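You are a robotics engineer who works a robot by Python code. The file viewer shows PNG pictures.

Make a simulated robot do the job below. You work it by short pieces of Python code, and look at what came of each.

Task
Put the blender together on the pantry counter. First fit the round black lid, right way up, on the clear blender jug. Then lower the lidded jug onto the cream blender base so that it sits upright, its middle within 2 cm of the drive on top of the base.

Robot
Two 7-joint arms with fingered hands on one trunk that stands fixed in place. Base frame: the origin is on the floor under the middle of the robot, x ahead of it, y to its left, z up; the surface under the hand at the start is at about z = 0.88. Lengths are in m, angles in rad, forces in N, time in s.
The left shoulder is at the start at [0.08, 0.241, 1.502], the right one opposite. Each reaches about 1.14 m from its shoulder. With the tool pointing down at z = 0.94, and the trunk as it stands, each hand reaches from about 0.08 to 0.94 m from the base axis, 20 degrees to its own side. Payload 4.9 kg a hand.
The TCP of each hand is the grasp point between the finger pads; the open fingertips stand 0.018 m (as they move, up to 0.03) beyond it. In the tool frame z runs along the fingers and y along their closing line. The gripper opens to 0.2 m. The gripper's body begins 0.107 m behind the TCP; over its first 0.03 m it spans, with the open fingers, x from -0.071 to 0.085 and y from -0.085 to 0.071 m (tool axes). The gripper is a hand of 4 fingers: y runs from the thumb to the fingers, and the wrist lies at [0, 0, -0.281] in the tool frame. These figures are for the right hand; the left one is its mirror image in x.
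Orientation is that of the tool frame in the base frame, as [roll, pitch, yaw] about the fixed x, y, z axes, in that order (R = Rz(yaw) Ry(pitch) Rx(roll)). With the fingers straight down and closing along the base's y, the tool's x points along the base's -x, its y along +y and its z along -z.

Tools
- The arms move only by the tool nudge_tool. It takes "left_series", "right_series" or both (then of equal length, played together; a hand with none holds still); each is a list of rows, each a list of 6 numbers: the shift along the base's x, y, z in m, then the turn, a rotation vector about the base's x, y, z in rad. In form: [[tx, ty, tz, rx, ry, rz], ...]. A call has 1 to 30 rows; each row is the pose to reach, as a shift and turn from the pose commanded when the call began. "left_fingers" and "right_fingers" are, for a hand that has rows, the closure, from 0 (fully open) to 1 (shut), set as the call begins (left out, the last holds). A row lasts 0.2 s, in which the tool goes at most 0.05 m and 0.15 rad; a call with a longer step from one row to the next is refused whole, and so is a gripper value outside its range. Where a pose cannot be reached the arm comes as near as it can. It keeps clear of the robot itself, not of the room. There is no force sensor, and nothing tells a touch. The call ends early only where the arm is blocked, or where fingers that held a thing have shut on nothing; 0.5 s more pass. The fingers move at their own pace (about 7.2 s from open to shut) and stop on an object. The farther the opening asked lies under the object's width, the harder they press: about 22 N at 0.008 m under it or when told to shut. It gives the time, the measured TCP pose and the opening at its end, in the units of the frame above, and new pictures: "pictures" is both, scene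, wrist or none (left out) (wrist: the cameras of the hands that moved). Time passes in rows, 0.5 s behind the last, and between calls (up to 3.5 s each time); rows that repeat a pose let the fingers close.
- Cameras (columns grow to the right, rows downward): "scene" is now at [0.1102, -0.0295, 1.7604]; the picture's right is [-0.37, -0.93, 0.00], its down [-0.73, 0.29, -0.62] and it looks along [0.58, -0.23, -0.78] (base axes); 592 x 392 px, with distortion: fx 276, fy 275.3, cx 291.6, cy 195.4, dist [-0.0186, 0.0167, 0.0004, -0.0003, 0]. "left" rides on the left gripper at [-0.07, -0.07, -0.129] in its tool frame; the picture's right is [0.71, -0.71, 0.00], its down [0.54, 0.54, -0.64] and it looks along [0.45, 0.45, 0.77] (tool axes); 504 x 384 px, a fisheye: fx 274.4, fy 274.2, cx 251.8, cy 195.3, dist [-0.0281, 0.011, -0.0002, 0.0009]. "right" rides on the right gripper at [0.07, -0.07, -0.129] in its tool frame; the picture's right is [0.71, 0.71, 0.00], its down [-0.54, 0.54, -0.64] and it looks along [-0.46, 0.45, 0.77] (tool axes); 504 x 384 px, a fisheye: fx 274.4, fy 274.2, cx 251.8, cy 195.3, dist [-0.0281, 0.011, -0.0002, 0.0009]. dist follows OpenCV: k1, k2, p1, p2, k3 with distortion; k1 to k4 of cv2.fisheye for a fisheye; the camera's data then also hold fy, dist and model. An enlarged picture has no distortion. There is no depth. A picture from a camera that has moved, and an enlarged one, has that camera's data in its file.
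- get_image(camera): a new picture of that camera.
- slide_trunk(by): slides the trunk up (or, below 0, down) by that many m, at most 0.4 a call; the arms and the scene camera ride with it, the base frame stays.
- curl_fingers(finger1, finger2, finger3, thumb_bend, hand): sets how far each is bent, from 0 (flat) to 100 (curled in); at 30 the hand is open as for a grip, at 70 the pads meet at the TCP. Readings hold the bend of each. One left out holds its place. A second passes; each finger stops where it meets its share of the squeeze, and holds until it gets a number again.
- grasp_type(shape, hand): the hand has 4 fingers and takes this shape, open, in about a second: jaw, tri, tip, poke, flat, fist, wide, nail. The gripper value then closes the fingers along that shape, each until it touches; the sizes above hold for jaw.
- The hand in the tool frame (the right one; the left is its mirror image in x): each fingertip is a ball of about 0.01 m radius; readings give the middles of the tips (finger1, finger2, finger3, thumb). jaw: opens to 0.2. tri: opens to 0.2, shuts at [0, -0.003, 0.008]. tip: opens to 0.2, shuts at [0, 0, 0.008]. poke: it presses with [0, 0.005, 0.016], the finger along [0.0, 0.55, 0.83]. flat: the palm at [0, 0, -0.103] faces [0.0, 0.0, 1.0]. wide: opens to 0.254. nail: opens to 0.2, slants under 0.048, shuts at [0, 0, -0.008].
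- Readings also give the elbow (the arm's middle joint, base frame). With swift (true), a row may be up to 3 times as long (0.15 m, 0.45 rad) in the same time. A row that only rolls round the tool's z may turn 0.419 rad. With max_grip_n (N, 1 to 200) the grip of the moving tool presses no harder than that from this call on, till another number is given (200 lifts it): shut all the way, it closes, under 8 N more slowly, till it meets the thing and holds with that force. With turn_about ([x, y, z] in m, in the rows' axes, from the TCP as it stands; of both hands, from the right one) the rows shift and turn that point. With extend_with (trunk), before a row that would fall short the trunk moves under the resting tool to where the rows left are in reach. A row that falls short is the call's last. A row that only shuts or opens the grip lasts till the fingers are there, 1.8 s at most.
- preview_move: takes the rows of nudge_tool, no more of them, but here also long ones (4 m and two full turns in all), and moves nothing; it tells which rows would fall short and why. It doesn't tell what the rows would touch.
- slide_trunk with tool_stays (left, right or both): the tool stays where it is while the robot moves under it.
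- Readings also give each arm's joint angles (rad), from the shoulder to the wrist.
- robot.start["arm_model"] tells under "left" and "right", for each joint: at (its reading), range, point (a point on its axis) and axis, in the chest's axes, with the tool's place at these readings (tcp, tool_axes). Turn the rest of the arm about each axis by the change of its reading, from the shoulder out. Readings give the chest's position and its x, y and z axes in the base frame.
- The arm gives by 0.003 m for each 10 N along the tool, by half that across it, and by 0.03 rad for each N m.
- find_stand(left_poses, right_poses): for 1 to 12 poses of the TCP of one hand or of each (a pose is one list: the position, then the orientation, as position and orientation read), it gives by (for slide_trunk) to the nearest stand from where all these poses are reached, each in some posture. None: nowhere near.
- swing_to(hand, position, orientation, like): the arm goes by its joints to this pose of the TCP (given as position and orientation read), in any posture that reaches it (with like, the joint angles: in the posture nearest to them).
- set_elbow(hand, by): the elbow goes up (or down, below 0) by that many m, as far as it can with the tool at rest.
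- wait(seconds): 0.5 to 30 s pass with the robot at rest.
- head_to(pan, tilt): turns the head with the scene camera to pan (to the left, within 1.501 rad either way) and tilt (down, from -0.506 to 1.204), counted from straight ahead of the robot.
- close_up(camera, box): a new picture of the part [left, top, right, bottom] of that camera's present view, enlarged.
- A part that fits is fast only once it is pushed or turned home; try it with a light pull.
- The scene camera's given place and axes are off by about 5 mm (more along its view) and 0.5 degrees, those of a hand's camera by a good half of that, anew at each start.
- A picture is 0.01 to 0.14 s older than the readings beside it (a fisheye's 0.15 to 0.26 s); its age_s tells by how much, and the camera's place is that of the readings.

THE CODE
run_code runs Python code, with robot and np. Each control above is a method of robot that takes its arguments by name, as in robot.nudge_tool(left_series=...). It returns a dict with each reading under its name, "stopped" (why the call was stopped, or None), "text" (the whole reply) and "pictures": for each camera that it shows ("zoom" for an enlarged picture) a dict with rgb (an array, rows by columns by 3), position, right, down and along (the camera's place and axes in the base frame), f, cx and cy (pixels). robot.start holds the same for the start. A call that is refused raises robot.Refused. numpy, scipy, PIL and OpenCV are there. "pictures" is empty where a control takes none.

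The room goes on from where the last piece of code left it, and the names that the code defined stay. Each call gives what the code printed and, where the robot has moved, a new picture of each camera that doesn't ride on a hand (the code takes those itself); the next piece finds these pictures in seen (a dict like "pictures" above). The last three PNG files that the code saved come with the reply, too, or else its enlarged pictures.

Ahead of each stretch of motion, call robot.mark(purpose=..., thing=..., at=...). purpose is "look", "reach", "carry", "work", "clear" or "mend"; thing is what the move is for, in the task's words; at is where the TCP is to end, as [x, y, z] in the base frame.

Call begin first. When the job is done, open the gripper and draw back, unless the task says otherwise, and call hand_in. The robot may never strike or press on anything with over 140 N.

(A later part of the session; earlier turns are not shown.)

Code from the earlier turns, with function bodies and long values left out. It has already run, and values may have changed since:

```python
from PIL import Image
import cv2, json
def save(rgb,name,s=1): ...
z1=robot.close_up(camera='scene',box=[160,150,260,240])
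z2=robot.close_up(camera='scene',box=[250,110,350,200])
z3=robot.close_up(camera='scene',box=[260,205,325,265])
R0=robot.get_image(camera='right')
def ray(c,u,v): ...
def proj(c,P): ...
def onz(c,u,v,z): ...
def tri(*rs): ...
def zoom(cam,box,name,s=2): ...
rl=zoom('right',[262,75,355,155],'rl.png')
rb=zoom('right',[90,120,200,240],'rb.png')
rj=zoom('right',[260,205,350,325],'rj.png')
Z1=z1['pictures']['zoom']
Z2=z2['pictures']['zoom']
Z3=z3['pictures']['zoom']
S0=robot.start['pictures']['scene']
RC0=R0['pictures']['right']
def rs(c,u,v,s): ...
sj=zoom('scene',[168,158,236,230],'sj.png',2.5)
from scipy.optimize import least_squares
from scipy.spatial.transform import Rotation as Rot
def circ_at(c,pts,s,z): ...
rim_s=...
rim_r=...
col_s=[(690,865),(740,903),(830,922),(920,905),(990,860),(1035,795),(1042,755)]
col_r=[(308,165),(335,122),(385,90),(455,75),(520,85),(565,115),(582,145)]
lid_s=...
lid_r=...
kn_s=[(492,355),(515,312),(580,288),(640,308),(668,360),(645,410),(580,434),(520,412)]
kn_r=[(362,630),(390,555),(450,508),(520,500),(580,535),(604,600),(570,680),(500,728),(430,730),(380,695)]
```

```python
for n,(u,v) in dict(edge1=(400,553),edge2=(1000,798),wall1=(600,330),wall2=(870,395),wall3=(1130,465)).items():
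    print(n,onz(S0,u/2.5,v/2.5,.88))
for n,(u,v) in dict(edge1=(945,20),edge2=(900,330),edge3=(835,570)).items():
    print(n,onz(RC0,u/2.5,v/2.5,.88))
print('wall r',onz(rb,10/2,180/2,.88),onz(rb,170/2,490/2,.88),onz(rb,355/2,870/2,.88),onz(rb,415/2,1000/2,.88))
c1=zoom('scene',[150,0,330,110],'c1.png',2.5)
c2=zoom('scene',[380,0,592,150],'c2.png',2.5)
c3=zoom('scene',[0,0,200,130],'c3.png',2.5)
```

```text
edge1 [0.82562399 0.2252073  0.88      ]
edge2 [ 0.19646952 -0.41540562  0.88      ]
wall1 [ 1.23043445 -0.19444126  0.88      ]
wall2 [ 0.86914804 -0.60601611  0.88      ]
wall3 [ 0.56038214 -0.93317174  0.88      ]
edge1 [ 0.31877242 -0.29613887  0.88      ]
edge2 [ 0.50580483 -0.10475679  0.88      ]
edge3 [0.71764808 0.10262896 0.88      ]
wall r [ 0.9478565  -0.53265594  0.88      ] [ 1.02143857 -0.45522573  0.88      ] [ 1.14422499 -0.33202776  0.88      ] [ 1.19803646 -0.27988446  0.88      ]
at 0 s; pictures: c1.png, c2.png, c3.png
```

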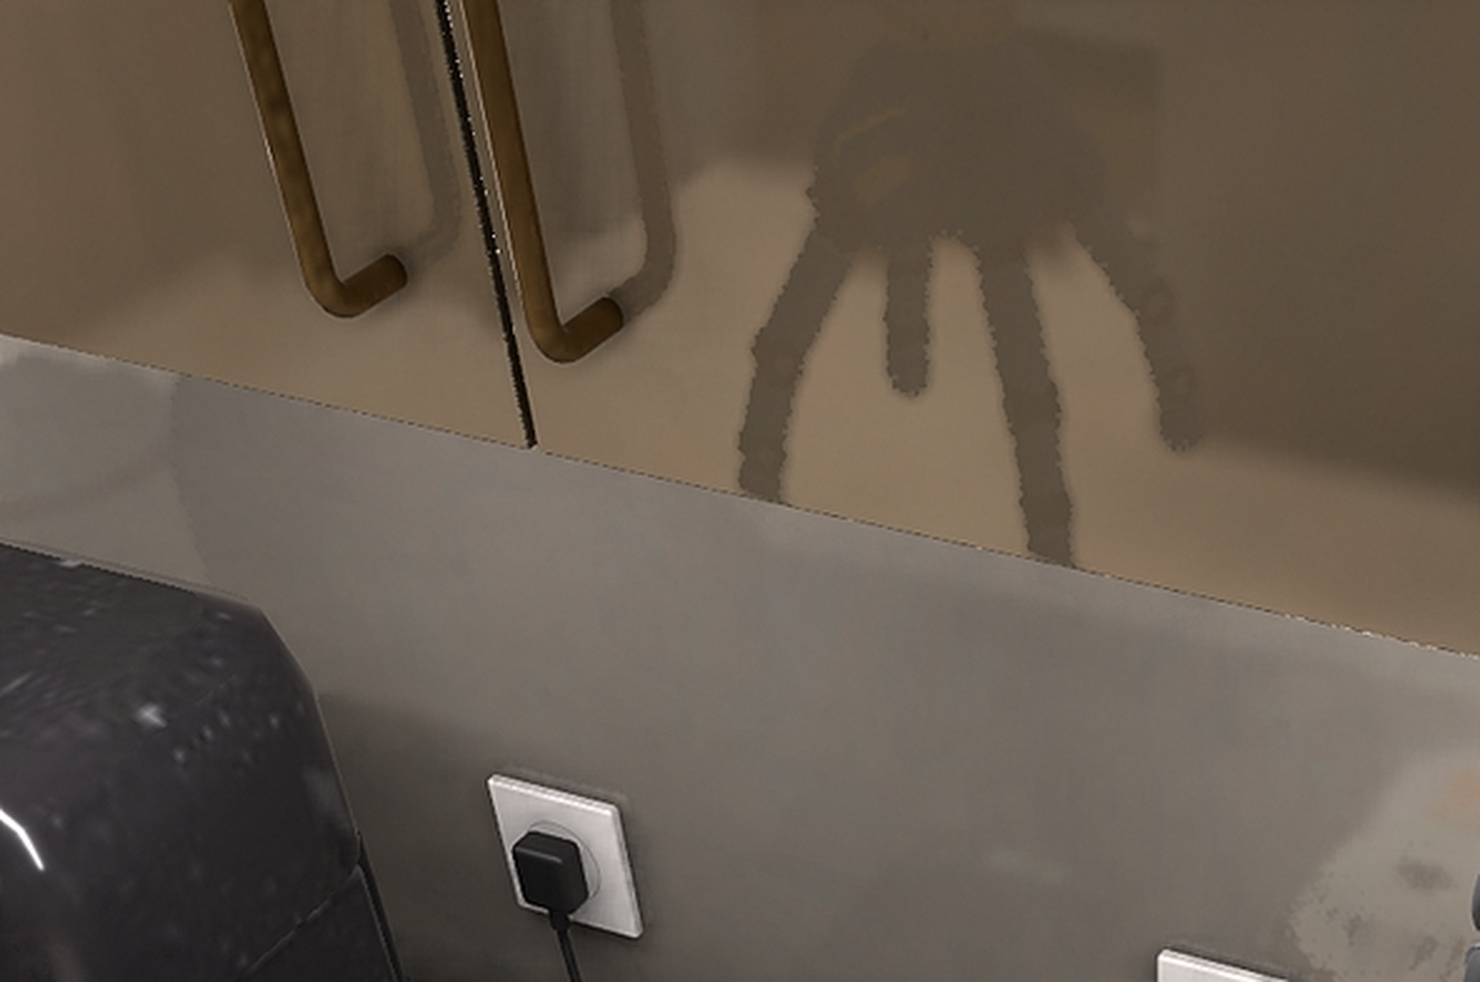

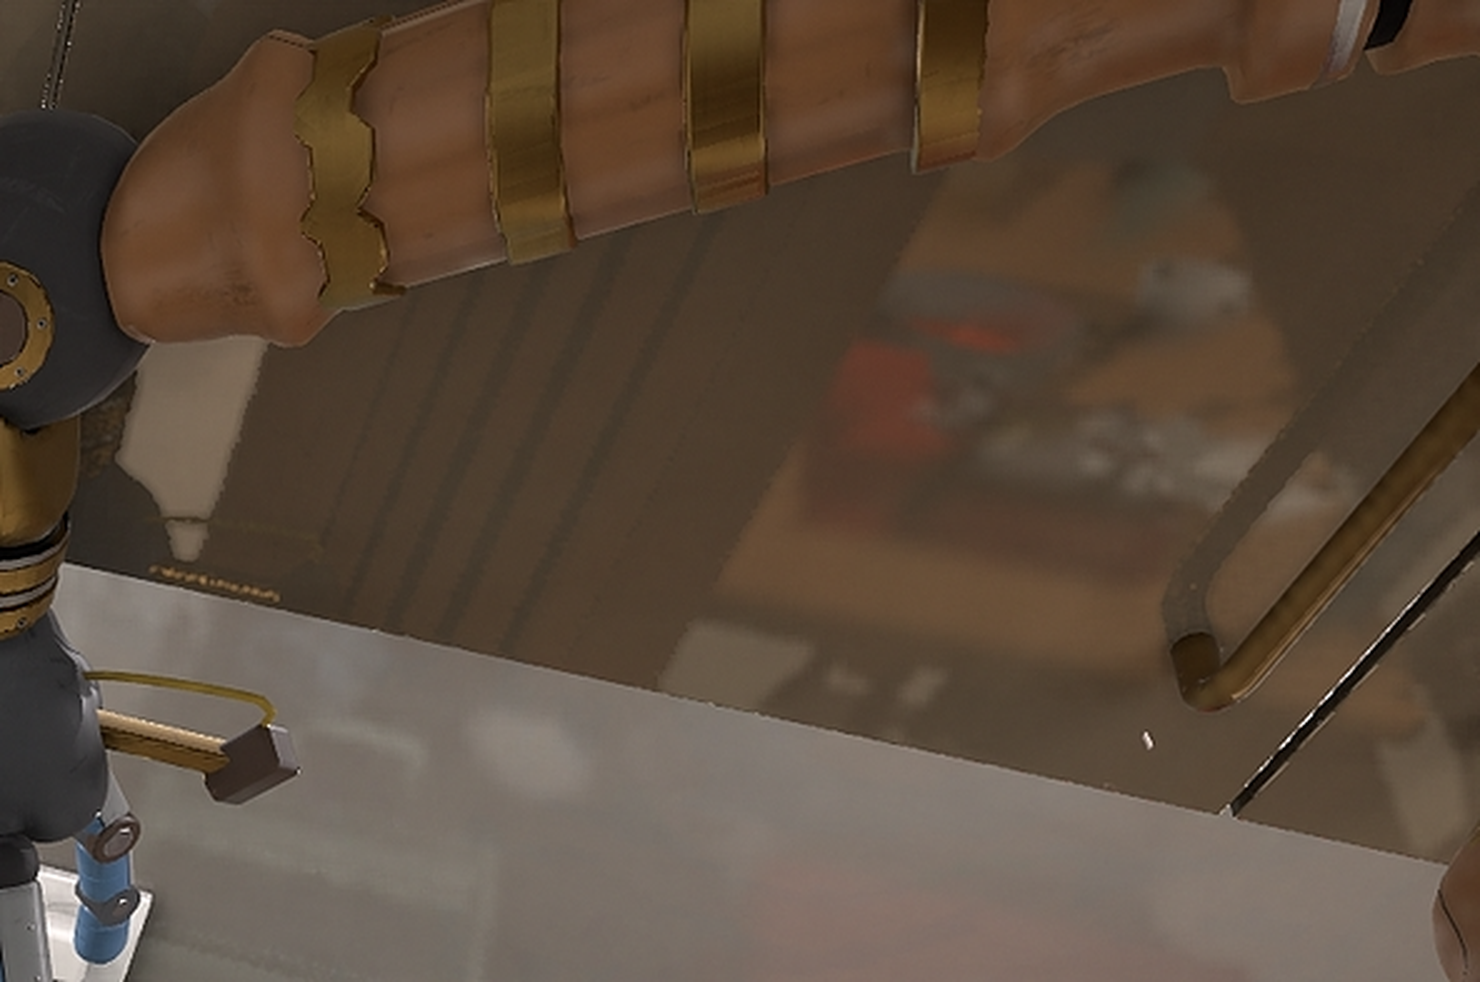

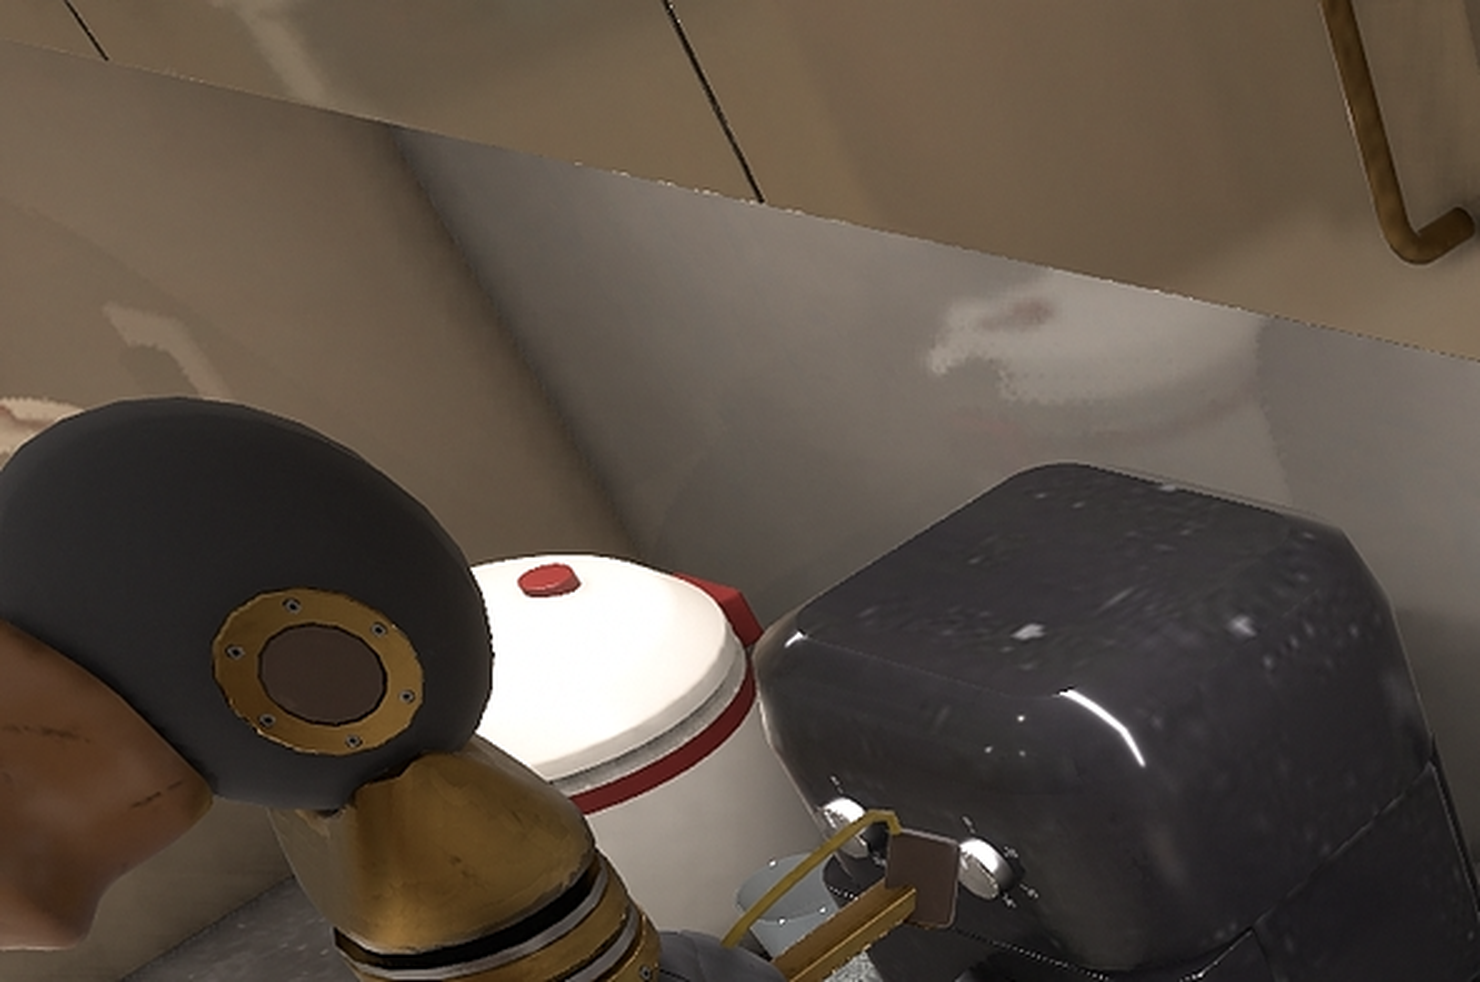

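```python
nw=np.array([.7071,-.7071,0]); tw=np.array([.7071,.7071,0])
st=robot.start
def Rm(o): return Rot.from_euler('xyz',o).as_matrix()
def tips(st,h): return np.array(st[h+'_position'])+np.array(st[h+'_fingertips'])@Rm(st[h+'_orientation']).T
TL=tips(st,'left');TR=tips(st,'right')
for d in (.69,.72,.75,.78,.81):
    M=TL+2*(d-TL@nw)[:,None]*nw
    o,dd=rs(c1,532,447,2.5); P=o+dd*(d-o@nw)/(dd@nw)
    o,dd=rs(c2,1228,815,2.5); P2=o+dd*(d-o@nw)/(dd@nw)
    print(d,np.round(proj(c1,M)*2.5).tolist(),P.round(3),P2.round(3))
print(proj(S0,TL),proj(S0,TR))
from PIL import ImageDraw
def over(c,name,s,pts=(),lines=(),col='red'):
    im=Image.fromarray(np.asarray(c['rgb']).astype(np.uint8)); im=im.resize((int(im.width*s),int(im.height*s)),Image.LANCZOS)
    d=ImageDraw.Draw(im)
    for P in pts:
        u,v=(proj(c,P)[0]+.5)*s-.5; d.ellipse([u-3,v-3,u+3,v+3],outline=col)
    for Ls in lines:
        q=(proj(c,Ls)+.5)*s-.5; d.line([tuple(a) for a in q],fill=col,width=1)
    im.save(name)
def circle(C,r,n=(0,0,1)):
    n=np.array(n,float);n/=np.linalg.norm(n);a=np.cross(n,[1,0.1,0]);a/=np.linalg.norm(a);b=np.cross(n,a)
    t=np.linspace(0,2*np.pi,73)[:,None]; return np.array(C)+r*(np.cos(t)*a+np.sin(t)*b)
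def balls(c,T,r=.01): return [circle(P,r,P-c['position']) for P in T]
h1=zoom('scene',[290,115,400,195],'h1.png',2.5); over(h1,'h1.png',2.5,lines=balls(h1,TR))
h2=zoom('scene',[50,145,185,240],'h2.png',2.5); over(h2,'h2.png',2.5,lines=balls(h2,TL))
over(RC0,'h3.png',2.5,lines=balls(RC0,TR))
```

```text
0.69 [[709.0, 563.0], [865.0, 427.0], [1144.0, 484.0], [1004.0, 631.0]] [ 0.862 -0.113  1.439] [ 0.327 -0.649  1.437]
0.72 [[773.0, 508.0], [919.0, 380.0], [1192.0, 434.0], [1060.0, 572.0]] [ 0.901 -0.118  1.423] [ 0.338 -0.68   1.421]
0.75 [[832.0, 457.0], [970.0, 336.0], [1236.0, 387.0], [1113.0, 516.0]] [ 0.939 -0.122  1.407] [ 0.349 -0.712  1.404]
0.78 [[888.0, 408.0], [1018.0, 294.0], [1279.0, 342.0], [1162.0, 464.0]] [ 0.977 -0.126  1.39 ] [ 0.36  -0.743  1.388]
0.81 [[941.0, 362.0], [1064.0, 254.0], [1319.0, 300.0], [1208.0, 415.0]] [ 1.015 -0.13   1.374] [ 0.371 -0.774  1.372]
[[121.45899543 164.07452064]
 [ 71.0160847  207.5073853 ]
 [122.232233   230.54766047]
 [168.38552957 181.6799635 ]] [[368.97022976 182.26024009]
 [310.88421161 164.28795441]
 [329.92377519 130.5522622 ]
 [382.50822802 144.40764127]]
at 0 s; pictures: h1.png, h2.png, h3.png
```

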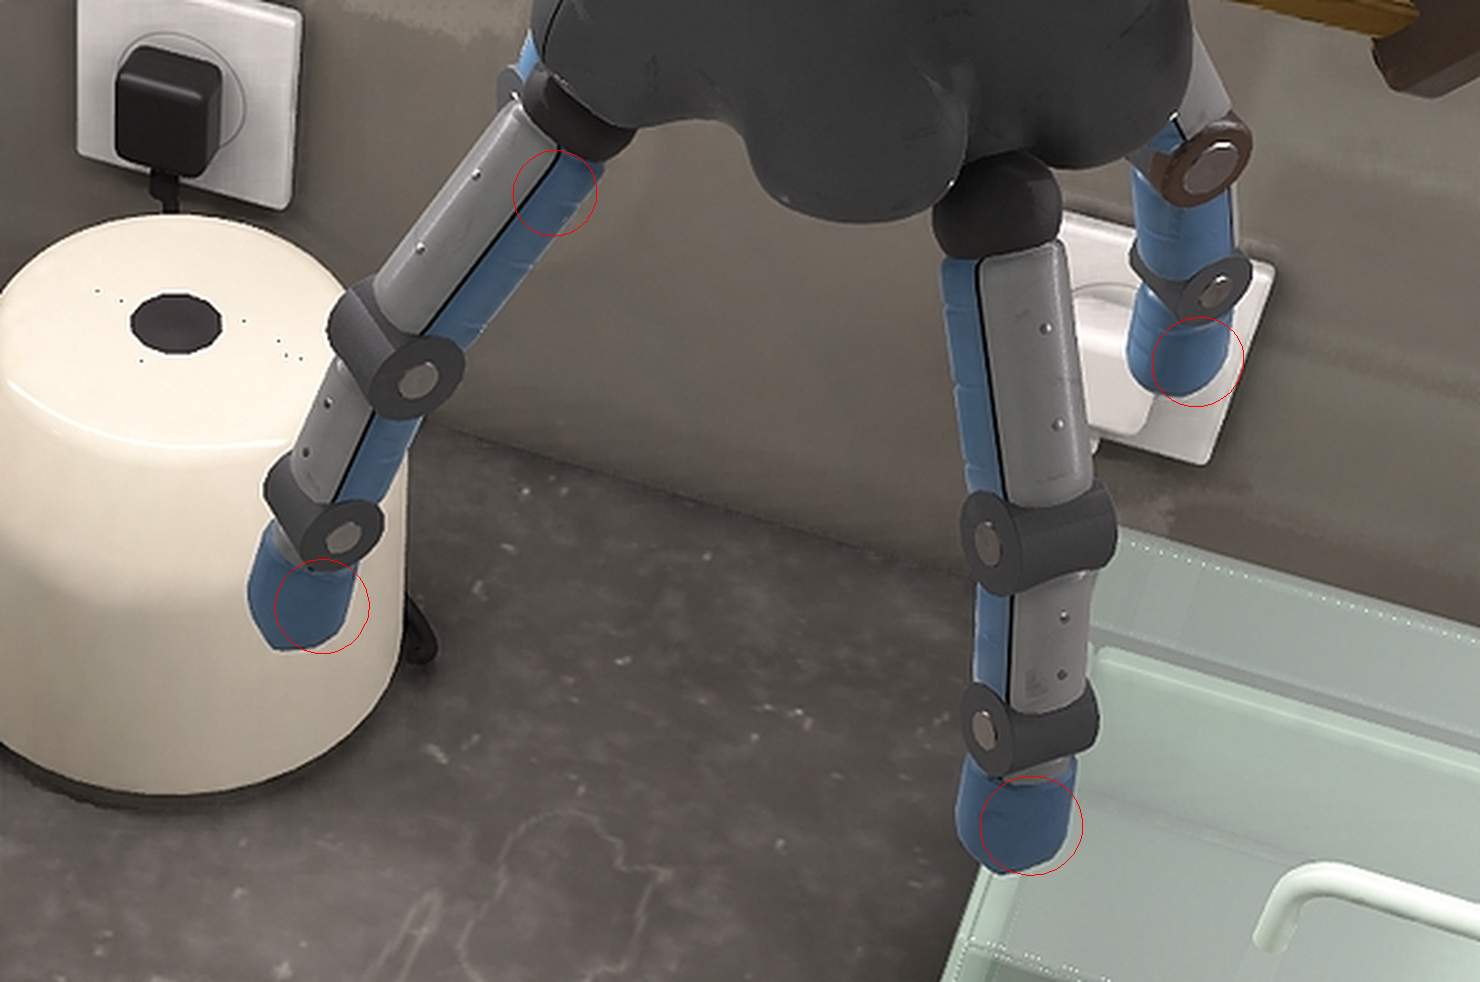

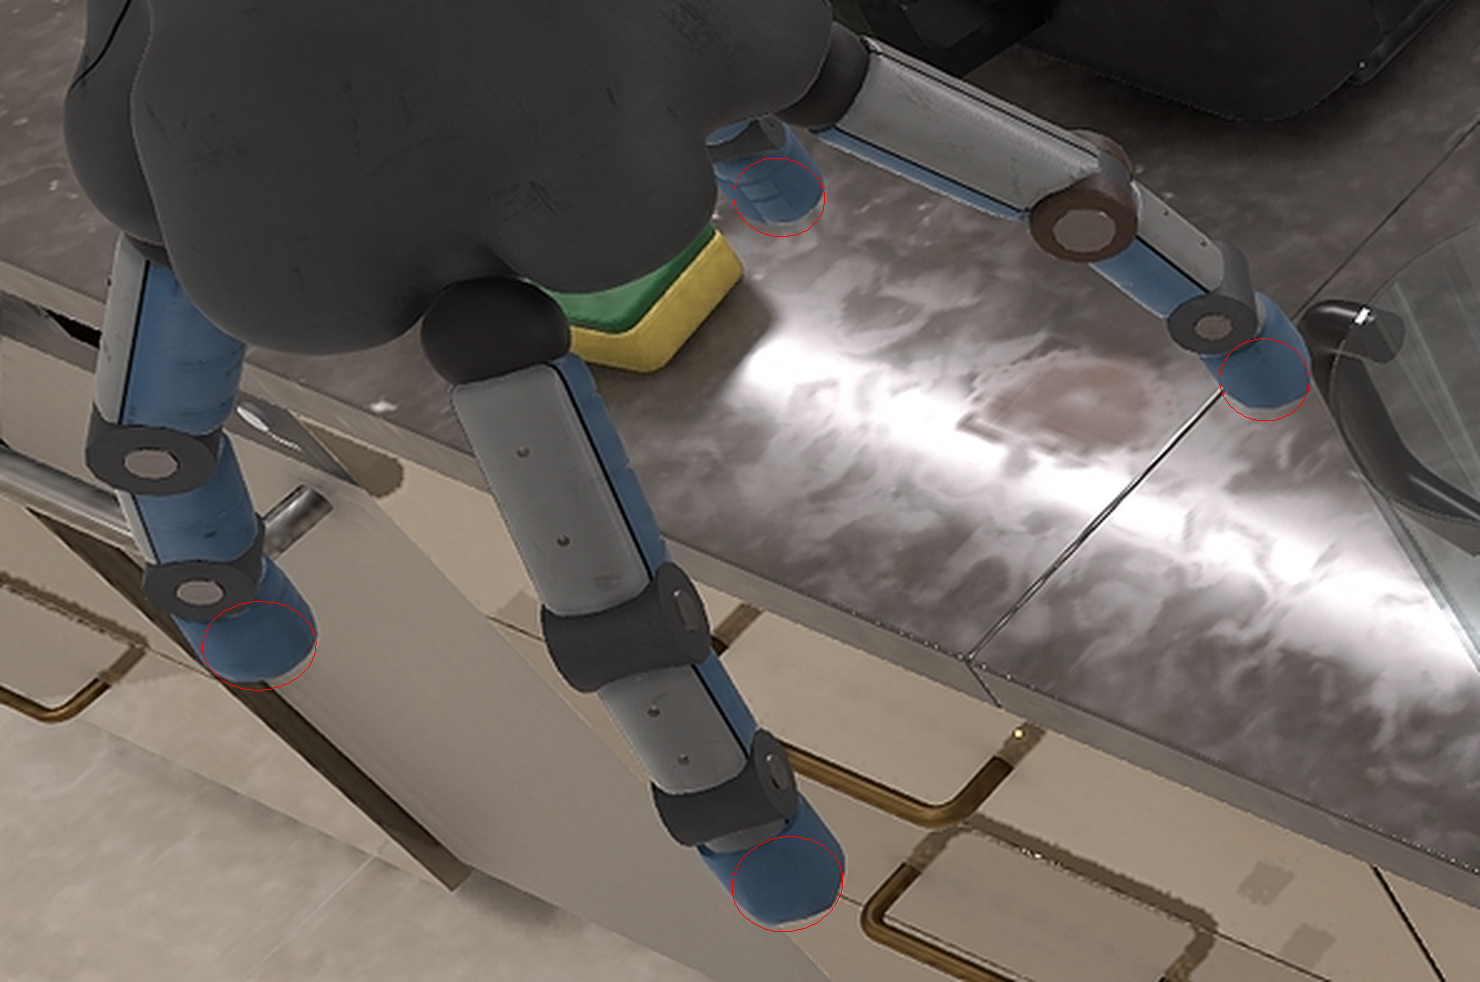

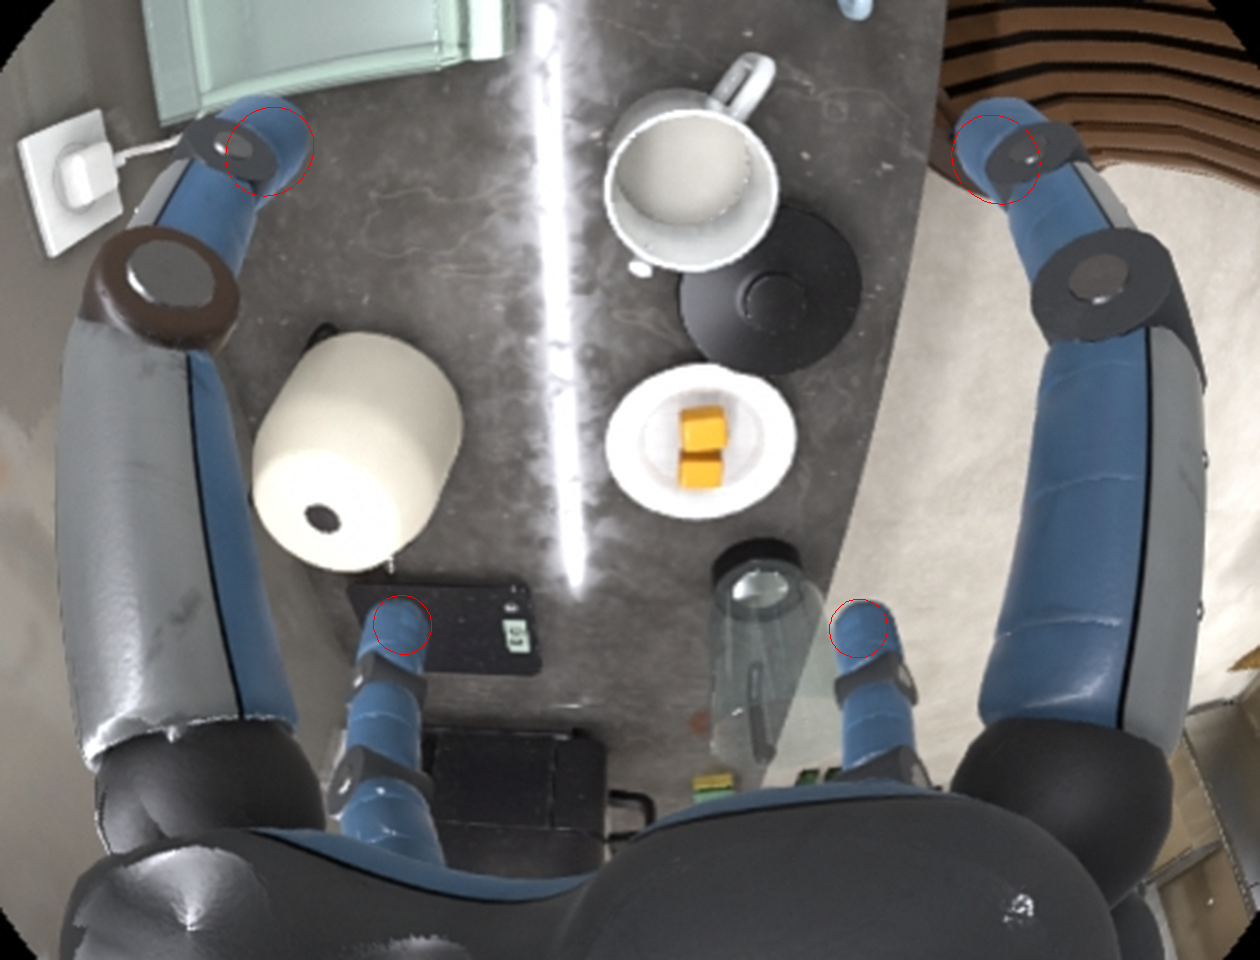

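```python
sm=zoom('scene',[305,192,360,250],'sm.png',2)
rm=zoom('right',[235,15,320,115],'rm.png',2)
def path_rows(dp,rv,n):
    s=np.linspace(0,1,n+1)[1:]; s=s*s*(3-2*s)
    return [[*(np.array(dp)*a),*(np.array(rv)*a)] for a in s]
r=robot.preview_move(right_series=[[0,.158,-.2,0,0,.785]],left_series=[[0,-.16,-.24,*(-tw*np.pi/2)]])
print(r)
AM=robot.start['arm_model']
def fk(h,q,chest=None):
    m=AM[h]; R=np.eye(3); t=np.zeros(3); pts=[];axs=[]
    for i in range(7):
        p=np.array(m['point'][i]);a=np.array(m['axis'][i]);a=a/np.linalg.norm(a)
        pts.append(R@p+t);axs.append(R@a)
        Ri=Rot.from_rotvec(a*(q[i]-m['at'][i])).as_matrix()
        t=t+R@(p-Ri@p);R=R@Ri
    tcp=R@np.array(m['tcp'])+t; Rt=R@np.array(m['tool_axes']).T
    C=np.array(st['chest axes']).T; c=np.array(st['chest position'] if chest is None else chest)
    return C@tcp+c,C@Rt,np.array(pts)@C.T+c,np.array(axs)@C.T
for h in('left','right'):
    a=fk(h,st[h+'_joint angles']);print(a[0],a[2].round(3))
```

```text
{'stopped': None, 'text': 'every row is in reach\nleft fingertips at the last pose, as now bent (base frame): [[0.707, 0.09, 1.088], [0.707, 0.09, 0.932], [0.597, -0.02, 0.932], [0.597, -0.02, 1.088]]\nright fingertips at the last pose, as now bent (base frame): [[0.488, -0.291, 1.048], [0.488, -0.137, 1.048], [0.642, -0.137, 1.048], [0.643, -0.292, 1.048]]', 'every row is in reach': '', 'left fingertips at the last pose, as now bent (base frame)': [[0.707, 0.09, 1.088], [0.707, 0.09, 0.932], [0.597, -0.02, 0.932], [0.597, -0.02, 1.088]], 'right fingertips at the last pose, as now bent (base frame)': [[0.488, -0.291, 1.048], [0.488, -0.137, 1.048], [0.642, -0.137, 1.048], [0.643, -0.292, 1.048]], 'pictures': {}}
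[0.64146861 0.20061418 1.25195857] [[0.08  0.24  1.613]
 [0.08  0.24  1.502]
 [0.17  0.339 1.498]
 [0.411 0.543 1.492]
 [0.509 0.447 1.505]
 [0.641 0.2   1.533]
 [0.641 0.2   1.463]]
[ 0.55968934 -0.37351649  1.25843869] [[ 0.079 -0.242  1.613]
 [ 0.079 -0.242  1.503]
 [ 0.121 -0.351  1.569]
 [ 0.256 -0.597  1.713]
 [ 0.374 -0.542  1.666]
 [ 0.559 -0.374  1.539]
 [ 0.559 -0.374  1.469]]
at 0 s; pictures: scene, sm.png, rm.png
```

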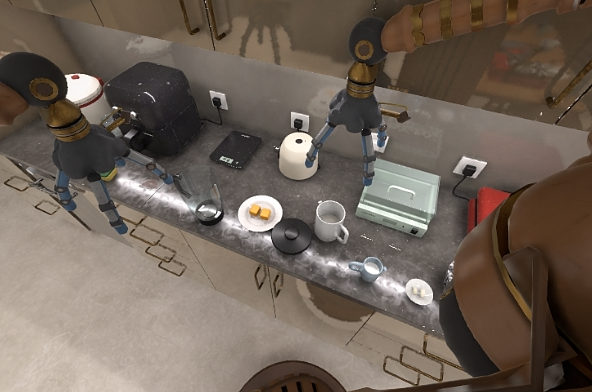

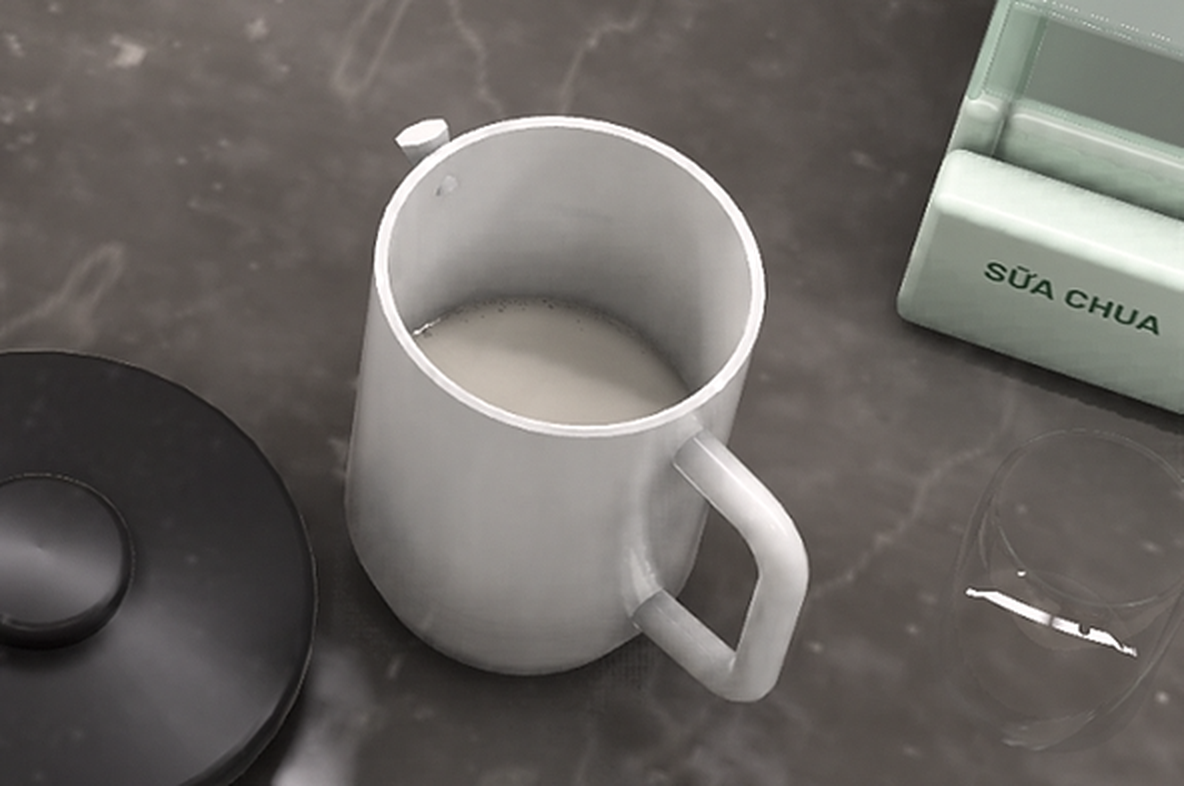

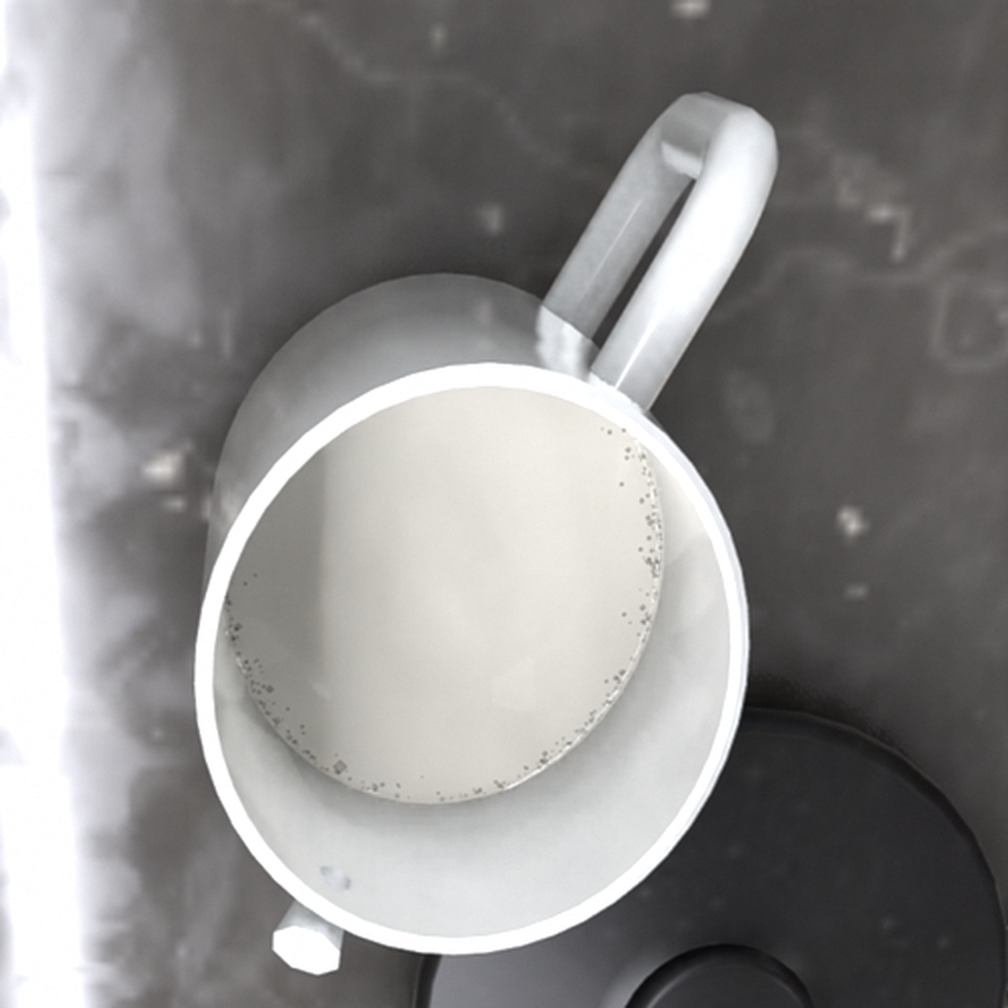

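```python
print('spout',tri(rs(sm,422,135,2),rs(rm,306,949,2)))
ws=[(375,260),(400,185),(470,132),(560,117),(660,140),(735,205),(766,295),(740,370),(670,422),(590,436),(490,416),(410,350)]
wr=[(195,680),(225,540),(320,420),(490,362),(630,405),(720,510),(748,650),(700,800),(580,922),(450,953),(320,915),(225,810)]
for z in (1.0,1.02,1.04): print(z,circ_at(sm,ws,2,z),circ_at(rm,wr,2,z))
# scene camera correction from fingertips + shared points
def corr(c,x):
    R=Rot.from_rotvec(x[3:6]).as_matrix(); d=dict(c)
    d['position']=np.array(c['position'])+x[:3]
    for k in('right','down','along'): d[k]=R@np.array(c[k])
    return d
tipobs=[(h1,(298,601),TR[1]),(h1,(1011,822),TR[0]),(h1,(1177,350),TR[3]),(h2,(776,183),TL[0]),(h2,(257,635),TL[1]),(h2,(786,875),TL[2]),(h2,(1265,367),TL[3])]
shared=[((Z2,436,204.5,1.5),(rb,430,731,2)),((Z3,580,358,2),(rl,484,616,2)),((sj,835,705,2.5),(rj,459,240,2)),((sm,422,135,2),(rm,306,949,2)),((sm,447,185,2),(rm,335,877,2)),((sj,447,268,2.5),(rj,496,748,2))]
def res(x):
    out=[]
    for c,(u,v),P in tipobs:
        o,d=rs(corr(c,x[:6]),u,v,2.5); out+=list(np.cross(P-o,d)/.0012)
    for a,b in shared:
        o1,d1=rs(corr(a[0],x[:6]),*a[1:]);o2,d2=rs(corr(b[0],x[6:]),*b[1:])
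        n=np.cross(d1,d2);n/=np.linalg.norm(n);out.append((o1-o2)@n/.001)
    out+=list(x[:3]/.005)+list(x[3:6]/.008)+list(x[6:9]/.0015)+list(x[9:]/.004)
    return out
sol=least_squares(res,np.zeros(12));XS=sol.x[:6];XR=sol.x[6:];print(sol.x.round(4),np.round(sol.fun,1))
for a,b in shared: print(tri(rs(corr(a[0],XS),*a[1:]),rs(corr(b[0],XR),*b[1:])))
def fitc(obs,z0):
    def f(q):
        out=[]
        for c,pts,s in obs:
            P=np.array([onz(c,(u+.5)/s-.5,(v+.5)/s-.5,q[2])[:2] for u,v in pts]); out+=list(np.hypot(*(P-q[:2]).T)-q[3])
        return out
    g=circ_at(*obs[0],z0)[0]
    r=least_squares(f,[g[0],g[1],z0,g[2]]);return r.x.round(4),round(float(np.std(r.fun)),4)
print('rim',fitc([(corr(sj,XS),rim_s,2.5),(corr(rj,XR),rim_r,2)],1.08))
print('col',fitc([(corr(sj,XS),col_s,2.5),(corr(rj,XR),col_r,2)],.88))
print('lid',fitc([(corr(Z3,XS),lid_s,2),(corr(rl,XR),lid_r,2)],.9))
print('knob',fitc([(corr(Z3,XS),kn_s,2),(corr(rl,XR),kn_r,2)],.92))
print('white',fitc([(corr(sm,XS),ws,2),(corr(rm,XR),wr,2)],1.02))
```

```text
spout (array([ 0.60123336, -0.33024545,  1.00577242]), [np.float64(0.0033863643039603202), np.float64(0.0033863643039603636)])
1.0 (array([ 0.5565, -0.3478,  0.0485]), 0.0003) (array([ 0.5449, -0.3446,  0.0494]), 0.0002)
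1.02 (array([ 0.5448, -0.3395,  0.0472]), 0.0003) (array([ 0.5424, -0.3498,  0.0469]), 0.0002)
1.04 (array([ 0.533 , -0.3311,  0.0459]), 0.0003) (array([ 0.5399, -0.3549,  0.0443]), 0.0002)
[-0.0027  0.0004  0.0051 -0.0015  0.006  -0.0018  0.0008  0.0016 -0.001
  0.0003  0.0001  0.0031] [ 1.   0.2  0.8 -0.   1.  -0.6 -0.9 -0.7 -0.1 -0.2 -0.8 -0.6  0.2  0.1
  0.3  0.1  0.7  0.4 -0.8 -0.3 -0.9 -0.2  1.5  0.  -0.3  0.4 -1.1 -0.5
  0.1  1.  -0.2  0.7 -0.2  0.5  1.1 -0.6  0.1  0.   0.8]
(array([ 0.88971973, -0.37316167,  1.03127509]), [np.float64(0.00010174281669428565), np.float64(0.00010174281669396399)])
(array([ 0.56688206, -0.21538295,  0.92229664]), [np.float64(0.0007543374267039456), np.float64(0.0007543374267041487)])
(array([0.77569983, 0.03672779, 0.91617425]), [np.float64(9.616522598047164e-06), np.float64(9.616522597985527e-06)])
(array([ 0.59763517, -0.33102666,  1.00768182]), [np.float64(0.00016677600641795137), np.float64(0.00016677600641812332)])
(array([ 0.58678773, -0.33415576,  0.99797921]), [np.float64(0.00017616179988651145), np.float64(0.00017616179988654658)])
(array([0.82943393, 0.08965631, 1.06362885]), [np.float64(0.0005640578055744239), np.float64(0.0005640578055743455)])
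rim (array([0.7764, 0.0372, 1.089 , 0.0683]), 0.0007)
col (array([0.7766, 0.0373, 0.8841, 0.0512]), 0.0007)
lid (array([ 0.5677, -0.2148,  0.9076,  0.0715]), 0.0007)
knob (array([ 0.5673, -0.2152,  0.9216,  0.0231]), 0.0004)
white (array([ 0.5438, -0.3459,  1.0113,  0.0479]), 0.0003)
at 0 s; pictures: none, as the robot has not moved
```

```python
JC=np.array([.7765,.037]);LC=np.array([.5675,-.215])
for u,v in [(890,828),(957,838),(953,925),(895,915)]:
    for z in (1.37,1.385,1.40):
        P=onz(corr(c3,XS),u/2.5,v/2.5,z);print(u,v,P.round(3),round(np.linalg.norm(P[:2]-JC)-.069,3),end=' | ')
    print()
R_down=Rm([np.pi,0,np.pi])
def Rz(a): return Rot.from_euler('z',a,degrees=True).as_matrix()
def Rside(yaw,pitch=0): return Rz(yaw+45)@Rot.from_rotvec(-tw/np.linalg.norm(tw)*np.radians(90-pitch)).as_matrix()@R_down
def eul(R): return list(Rot.from_matrix(R).as_euler('xyz'))
print(Rside(-12).round(3))
print(robot.find_stand(left_poses=[[.62,.11,1.06,*eul(Rside(-25))],[.77,.039,.99,*eul(Rside(-12))],[.89,-.37,1.14,*eul(Rside(-40))]],right_poses=[[*LC,.926,*eul(Rz(35)@R_down)],[*JC,1.15,*eul(Rz(35)@R_down)]])['text'])
```

```text
890 828 [0.789 0.141 1.37 ] 0.036 | 890 828 [0.763 0.135 1.385] 0.03 | 890 828 [0.737 0.128 1.4  ] 0.031 | 
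957 838 [0.775 0.121 1.37 ] 0.015 | 957 838 [0.75  0.116 1.385] 0.014 | 957 838 [0.724 0.11  1.4  ] 0.021 | 
953 925 [0.728 0.124 1.37 ] 0.03 | 953 925 [0.704 0.118 1.385] 0.039 | 953 925 [0.681 0.112 1.4  ] 0.053 | 
895 915 [0.74 0.14 1.37] 0.041 | 895 915 [0.716 0.134 1.385] 0.045 | 895 915 [0.692 0.128 1.4  ] 0.055 | 
[[-0.147  0.147  0.978]
 [-0.692  0.692 -0.208]
 [-0.707 -0.707 -0.   ]]
by: -0.2
at 0 s; pictures: scene
```

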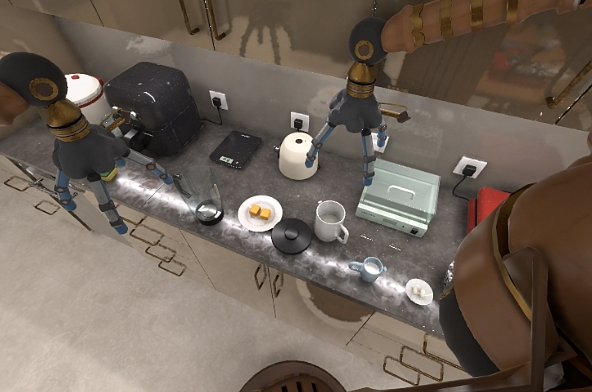

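```python
def ik(h,P,R,q0,chest):
    rg=np.array(AM[h]['range']);q0=np.clip(q0,rg[:,0]+1e-3,rg[:,1]-1e-3)
    def f(q):
        p,Rt,pts,_=fk(h,q,chest)
        return [*((p-P)*100),*(Rot.from_matrix(Rt@R.T).as_rotvec()*30),*((q-q0)*.3)]
    r=least_squares(f,q0,bounds=(rg[:,0],rg[:,1]));return r.x,np.linalg.norm(r.fun[:6])
def sim(h,poses,q,chest):
    p0,R0_,_,_=fk(h,q,chest)
    for P,R in poses:
        P=np.array(P);rv=Rot.from_matrix(R@R0_.T).as_rotvec();worst=9
        for s in np.linspace(0,1,9)[1:]:
            q,e=ik(h,p0+(P-p0)*s,Rot.from_rotvec(rv*s).as_matrix()@R0_,q,chest)
            el=fk(h,q,chest)[2][3];worst=min(worst,np.hypot(max(0,.715-el@nw),max(0,1.425-el[2])))
        print(h,P,q.round(2),round(e,3),'elbow',el.round(3),'cab',round(worst,3));p0,R0_=P,R
ch=np.array(st['chest position'])-[0,0,.27]
sim('right',[(st['right_position'],R_down),([*LC,1.0],Rz(35)@R_down),([*LC,.926],Rz(35)@R_down),([.6,-.17,1.12],Rz(35)@R_down),([*JC,1.15],Rz(35)@R_down),([.45,-.3,1.2],Rz(35)@R_down)],np.array(st['right_joint angles']),ch)
sim('left',[([.62,.11,1.06],Rside(-25)),([.76,.04,.99],Rside(-12)),([.77,0,1.16],Rside(-12)),([.88,-.36,1.16],Rside(-40)),([.88,-.36,1.135],Rside(-40))],np.array(st['left_joint angles']),ch)
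```

```text
right [ 0.5666 -0.3728  1.2547] [ 1.31  2.16 -1.32  1.84 -0.94  1.62  2.19] 0.0 elbow [ 0.212 -0.584  1.491] cab 0.123
right [ 0.5675 -0.215   1.    ] [ 0.95  1.89 -1.66  2.13 -1.34  1.33  2.09] 0.0 elbow [ 0.361 -0.563  1.371] cab 0.079
right [ 0.5675 -0.215   0.926 ] [ 0.91  1.81 -1.79  2.13 -1.48  1.26  2.14] 0.0 elbow [ 0.378 -0.563  1.33 ] cab 0.084
right [ 0.6  -0.17  1.12] [ 0.85  2.   -1.5   1.95 -1.14  1.48  2.05] 0.0 elbow [ 0.377 -0.519  1.423] cab 0.076
right [0.7765 0.037  1.15  ] [ 0.16  1.93 -1.68  1.1  -1.2   1.64  1.89] 0.002 elbow [ 0.5   -0.269  1.387] cab 0.083
right [ 0.45 -0.3   1.2 ] [ 1.35  1.97 -1.1   2.24 -0.97  1.66  1.97] 0.001 elbow [ 0.204 -0.629  1.422] cab 0.092
left [0.62 0.11 1.06] [ 1.85  0.36 -2.06  2.54 -2.86  0.75 -0.67] 0.017 elbow [0.076 0.384 0.807] cab 0.878
left [0.76 0.04 0.99] [ 1.5  -0.5  -1.53  2.12 -2.86  0.64 -1.52] 0.001 elbow [0.106 0.024 0.84 ] cab 0.88
left [0.77 0.   1.16] [ 1.67 -1.15 -1.55  2.2  -2.86  0.92 -2.13] 2.591 elbow [ 0.159 -0.162  1.05 ] cab 0.615
left [ 0.88 -0.36  1.16] [ 1.87 -1.15 -1.91  1.4  -2.86  0.69 -2.05] 2.515 elbow [ 0.238 -0.144  1.063] cab 0.573
left [ 0.88  -0.36   1.135] [ 1.87 -1.15 -1.88  1.38 -2.86  0.69 -2.08] 1.849 elbow [ 0.238 -0.144  1.062] cab 0.574
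at 0 s; pictures: none, as the robot has not moved
```

```python
def Rs(yaw,roll=0,pitch=0): return Rside(yaw,pitch)@Rz(roll)
q0=np.array(st['left_joint angles'])
for roll in (0,90,-90):
    print('roll',roll,'cam offset',(Rs(0,roll)@[-.07,-.07,0]).round(2))
    best=None
    for j7 in (-2,0,2):
        q,e=ik('left',np.array([.63,.11,1.06]),Rs(-25,roll),np.array([1.2,.8,-1.7,2.3,0,-1,j7]),ch)
        if best is None or e<best[1]: best=(q,e)
    q=best[0];print(q.round(2),best[1],fk('left',q,ch)[2][3].round(3))
    sim('left',[([.76,.04,.99],Rs(-12,roll)),([.77,0,1.16],Rs(-12,roll)),([.88,-.36,1.16],Rs(-40,roll))],q,ch)
    for s in np.linspace(0,1,6):
        a=fk('left',q0+(q-q0)*s,ch);print('   ',a[0].round(3),a[1][:,2].round(2))
```

```text
roll 0 cam offset [ 0.  -0.   0.1]
[ 1.28  1.17 -2.    2.52 -0.49 -0.87 -2.48] 0.0030417041958469737 [0.233 0.618 1.043]
left [0.76 0.04 0.99] [ 0.87  0.95 -1.83  2.12 -0.59 -1.09 -2.5 ] 0.0 elbow [0.341 0.486 0.963] cab 0.939
left [0.77 0.   1.16] [ 0.65  1.15 -1.51  2.21 -0.23 -1.31 -2.66] 0.0 elbow [0.431 0.454 1.052] cab 0.821
left [ 0.88 -0.36  1.16] [ 0.01  1.31 -1.39  1.35 -0.13 -0.61 -2.55] 0.001 elbow [0.514 0.205 1.126] cab 0.58
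    [0.641 0.201 0.982] [ 0.  0. -1.]
    [0.583 0.074 0.956] [-0.06 -0.51 -0.86]
    [ 0.547 -0.017  1.006] [-0.01 -0.88 -0.48]
    [ 0.562 -0.037  1.078] [ 0.24 -0.97 -0.08]
    [0.608 0.015 1.106] [ 0.61 -0.78  0.12]
    [0.63 0.11 1.06] [ 0.91 -0.42 -0.  ]
roll 90 cam offset [ 0.  -0.1  0. ]
[ 1.4   0.91 -1.94  2.52 -0.29 -0.76  1.85] 0.0035462842202264346 [0.175 0.574 0.948]
left [0.76 0.04 0.99] [ 0.95  0.63 -1.68  2.12 -0.57 -0.9   1.87] 0.001 elbow [0.264 0.427 0.868] cab 1.0
left [0.77 0.   1.16] [ 0.6   0.89 -1.33  2.21 -0.27 -1.24  1.77] 0.001 elbow [0.394 0.407 0.959] cab 0.861
left [ 0.88 -0.36  1.16] [-0.02  1.19 -1.21  1.35 -0.09 -0.59  1.91] 0.001 elbow [0.499 0.192 1.079] cab 0.606
    [0.641 0.201 0.982] [ 0.  0. -1.]
    [0.569 0.074 0.954] [-0.11 -0.55 -0.83]
    [ 0.535 -0.013  1.018] [-0.05 -0.92 -0.39]
    [ 0.561 -0.023  1.099] [ 0.25 -0.97  0.05]
    [0.613 0.035 1.121] [ 0.65 -0.73  0.21]
    [0.63 0.11 1.06] [ 0.91 -0.42 -0.  ]
roll -90 cam offset [-0.   0.1  0. ]
[ 1.2   1.33 -2.05  2.52 -0.57 -0.96 -0.71] 0.003231034410145677 [0.269 0.627 1.106]
left [0.76 0.04 0.99] [ 0.81  1.11 -1.91  2.12 -0.57 -1.19 -0.76] 0.0 elbow [0.381 0.498 1.023] cab 0.894
left [0.77 0.   1.16] [ 0.65  1.3  -1.6   2.21 -0.2  -1.35 -0.92] 0.0 elbow [0.448 0.468 1.114] cab 0.793
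left [ 0.88 -0.36  1.16] [ 0.02  1.4  -1.5   1.35 -0.15 -0.62 -0.83] 0.001 elbow [0.521 0.21  1.157] cab 0.563
    [0.641 0.201 0.982] [ 0.  0. -1.]
    [0.589 0.072 0.958] [-0.04 -0.49 -0.87]
    [ 0.553 -0.021  1.002] [ 0.   -0.85 -0.52]
    [ 0.564 -0.045  1.068] [ 0.24 -0.96 -0.14]
    [0.606 0.005 1.097] [ 0.6  -0.79  0.07]
    [0.63 0.11 1.06] [ 0.91 -0.42 -0.  ]
at 0 s; pictures: none, as the robot has not moved
```

```python
PW=np.array([.645,.10,1.325]);RW=Rs(-22,-90)
qW,e=ik('left',PW,RW,np.array([1.2,1.2,-1.95,2.45,-.5,-.96,-.7]),None);print(qW.round(2),e)
robot.mark(purpose='reach',thing='clear blender jug',at=[.645,.10,1.325])
st=robot.swing_to(hand='left',position=list(PW),orientation=eul(RW),like=list(qW))
print(st['text'])
L1=robot.get_image(camera='left')['pictures']['left'];save(L1['rgb'],'l1.png',2.5)
```

```text
[ 1.16  1.24 -2.01  2.49 -0.53 -1.02 -0.81] 0.0007298522376777838
t: 6.0
left_position: [0.6455, 0.1005, 1.3259]
left_orientation: [-1.567, -0.781, -1.959]
left_grip_width: 0.2
left_shape: jaw
left_bend: [30.0, 30.0, 30.0, 30.0]
left_fingertips: [[-0.1101, -0.0001, 0.0079], [-0.0002, 0.1101, 0.0078], [0.11, -0.0003, 0.0079], [-0.0007, -0.1096, 0.0084]]
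left_joint angles: [1.121, 1.319, -2.044, 2.505, -0.569, -1.075, -0.714]
left_elbow: [0.3012, 0.61, 1.373]
right_position: [0.5667, -0.3728, 1.2548]
right_orientation: [3.141, -0.002, 3.141]
right_grip_width: 0.1999
right_shape: jaw
right_bend: [30.0, 30.0, 30.0, 30.0]
right_fingertips: [[0.1091, 0.0006, 0.0075], [-0.0007, 0.1088, 0.0079], [-0.1087, -0.0003, 0.0087], [-0.0001, -0.1102, 0.0085]]
right_joint angles: [1.206, 2.084, -1.845, 2.1, -1.223, 1.101, 2.309]
right_elbow: [0.2568, -0.5945, 1.7137]
trunk travel left (down, up): [-0.52, 0.32]
chest position: [0.0053, -0.0015, 1.5027]
chest axes: [[1.0, 0.0, -0.0036], [0.0, 1.0, 0.0004], [0.0036, -0.0004, 1.0]]
head pan, tilt: [-0.375, 0.895]
at 6 s; pictures: scene, l1.png
```

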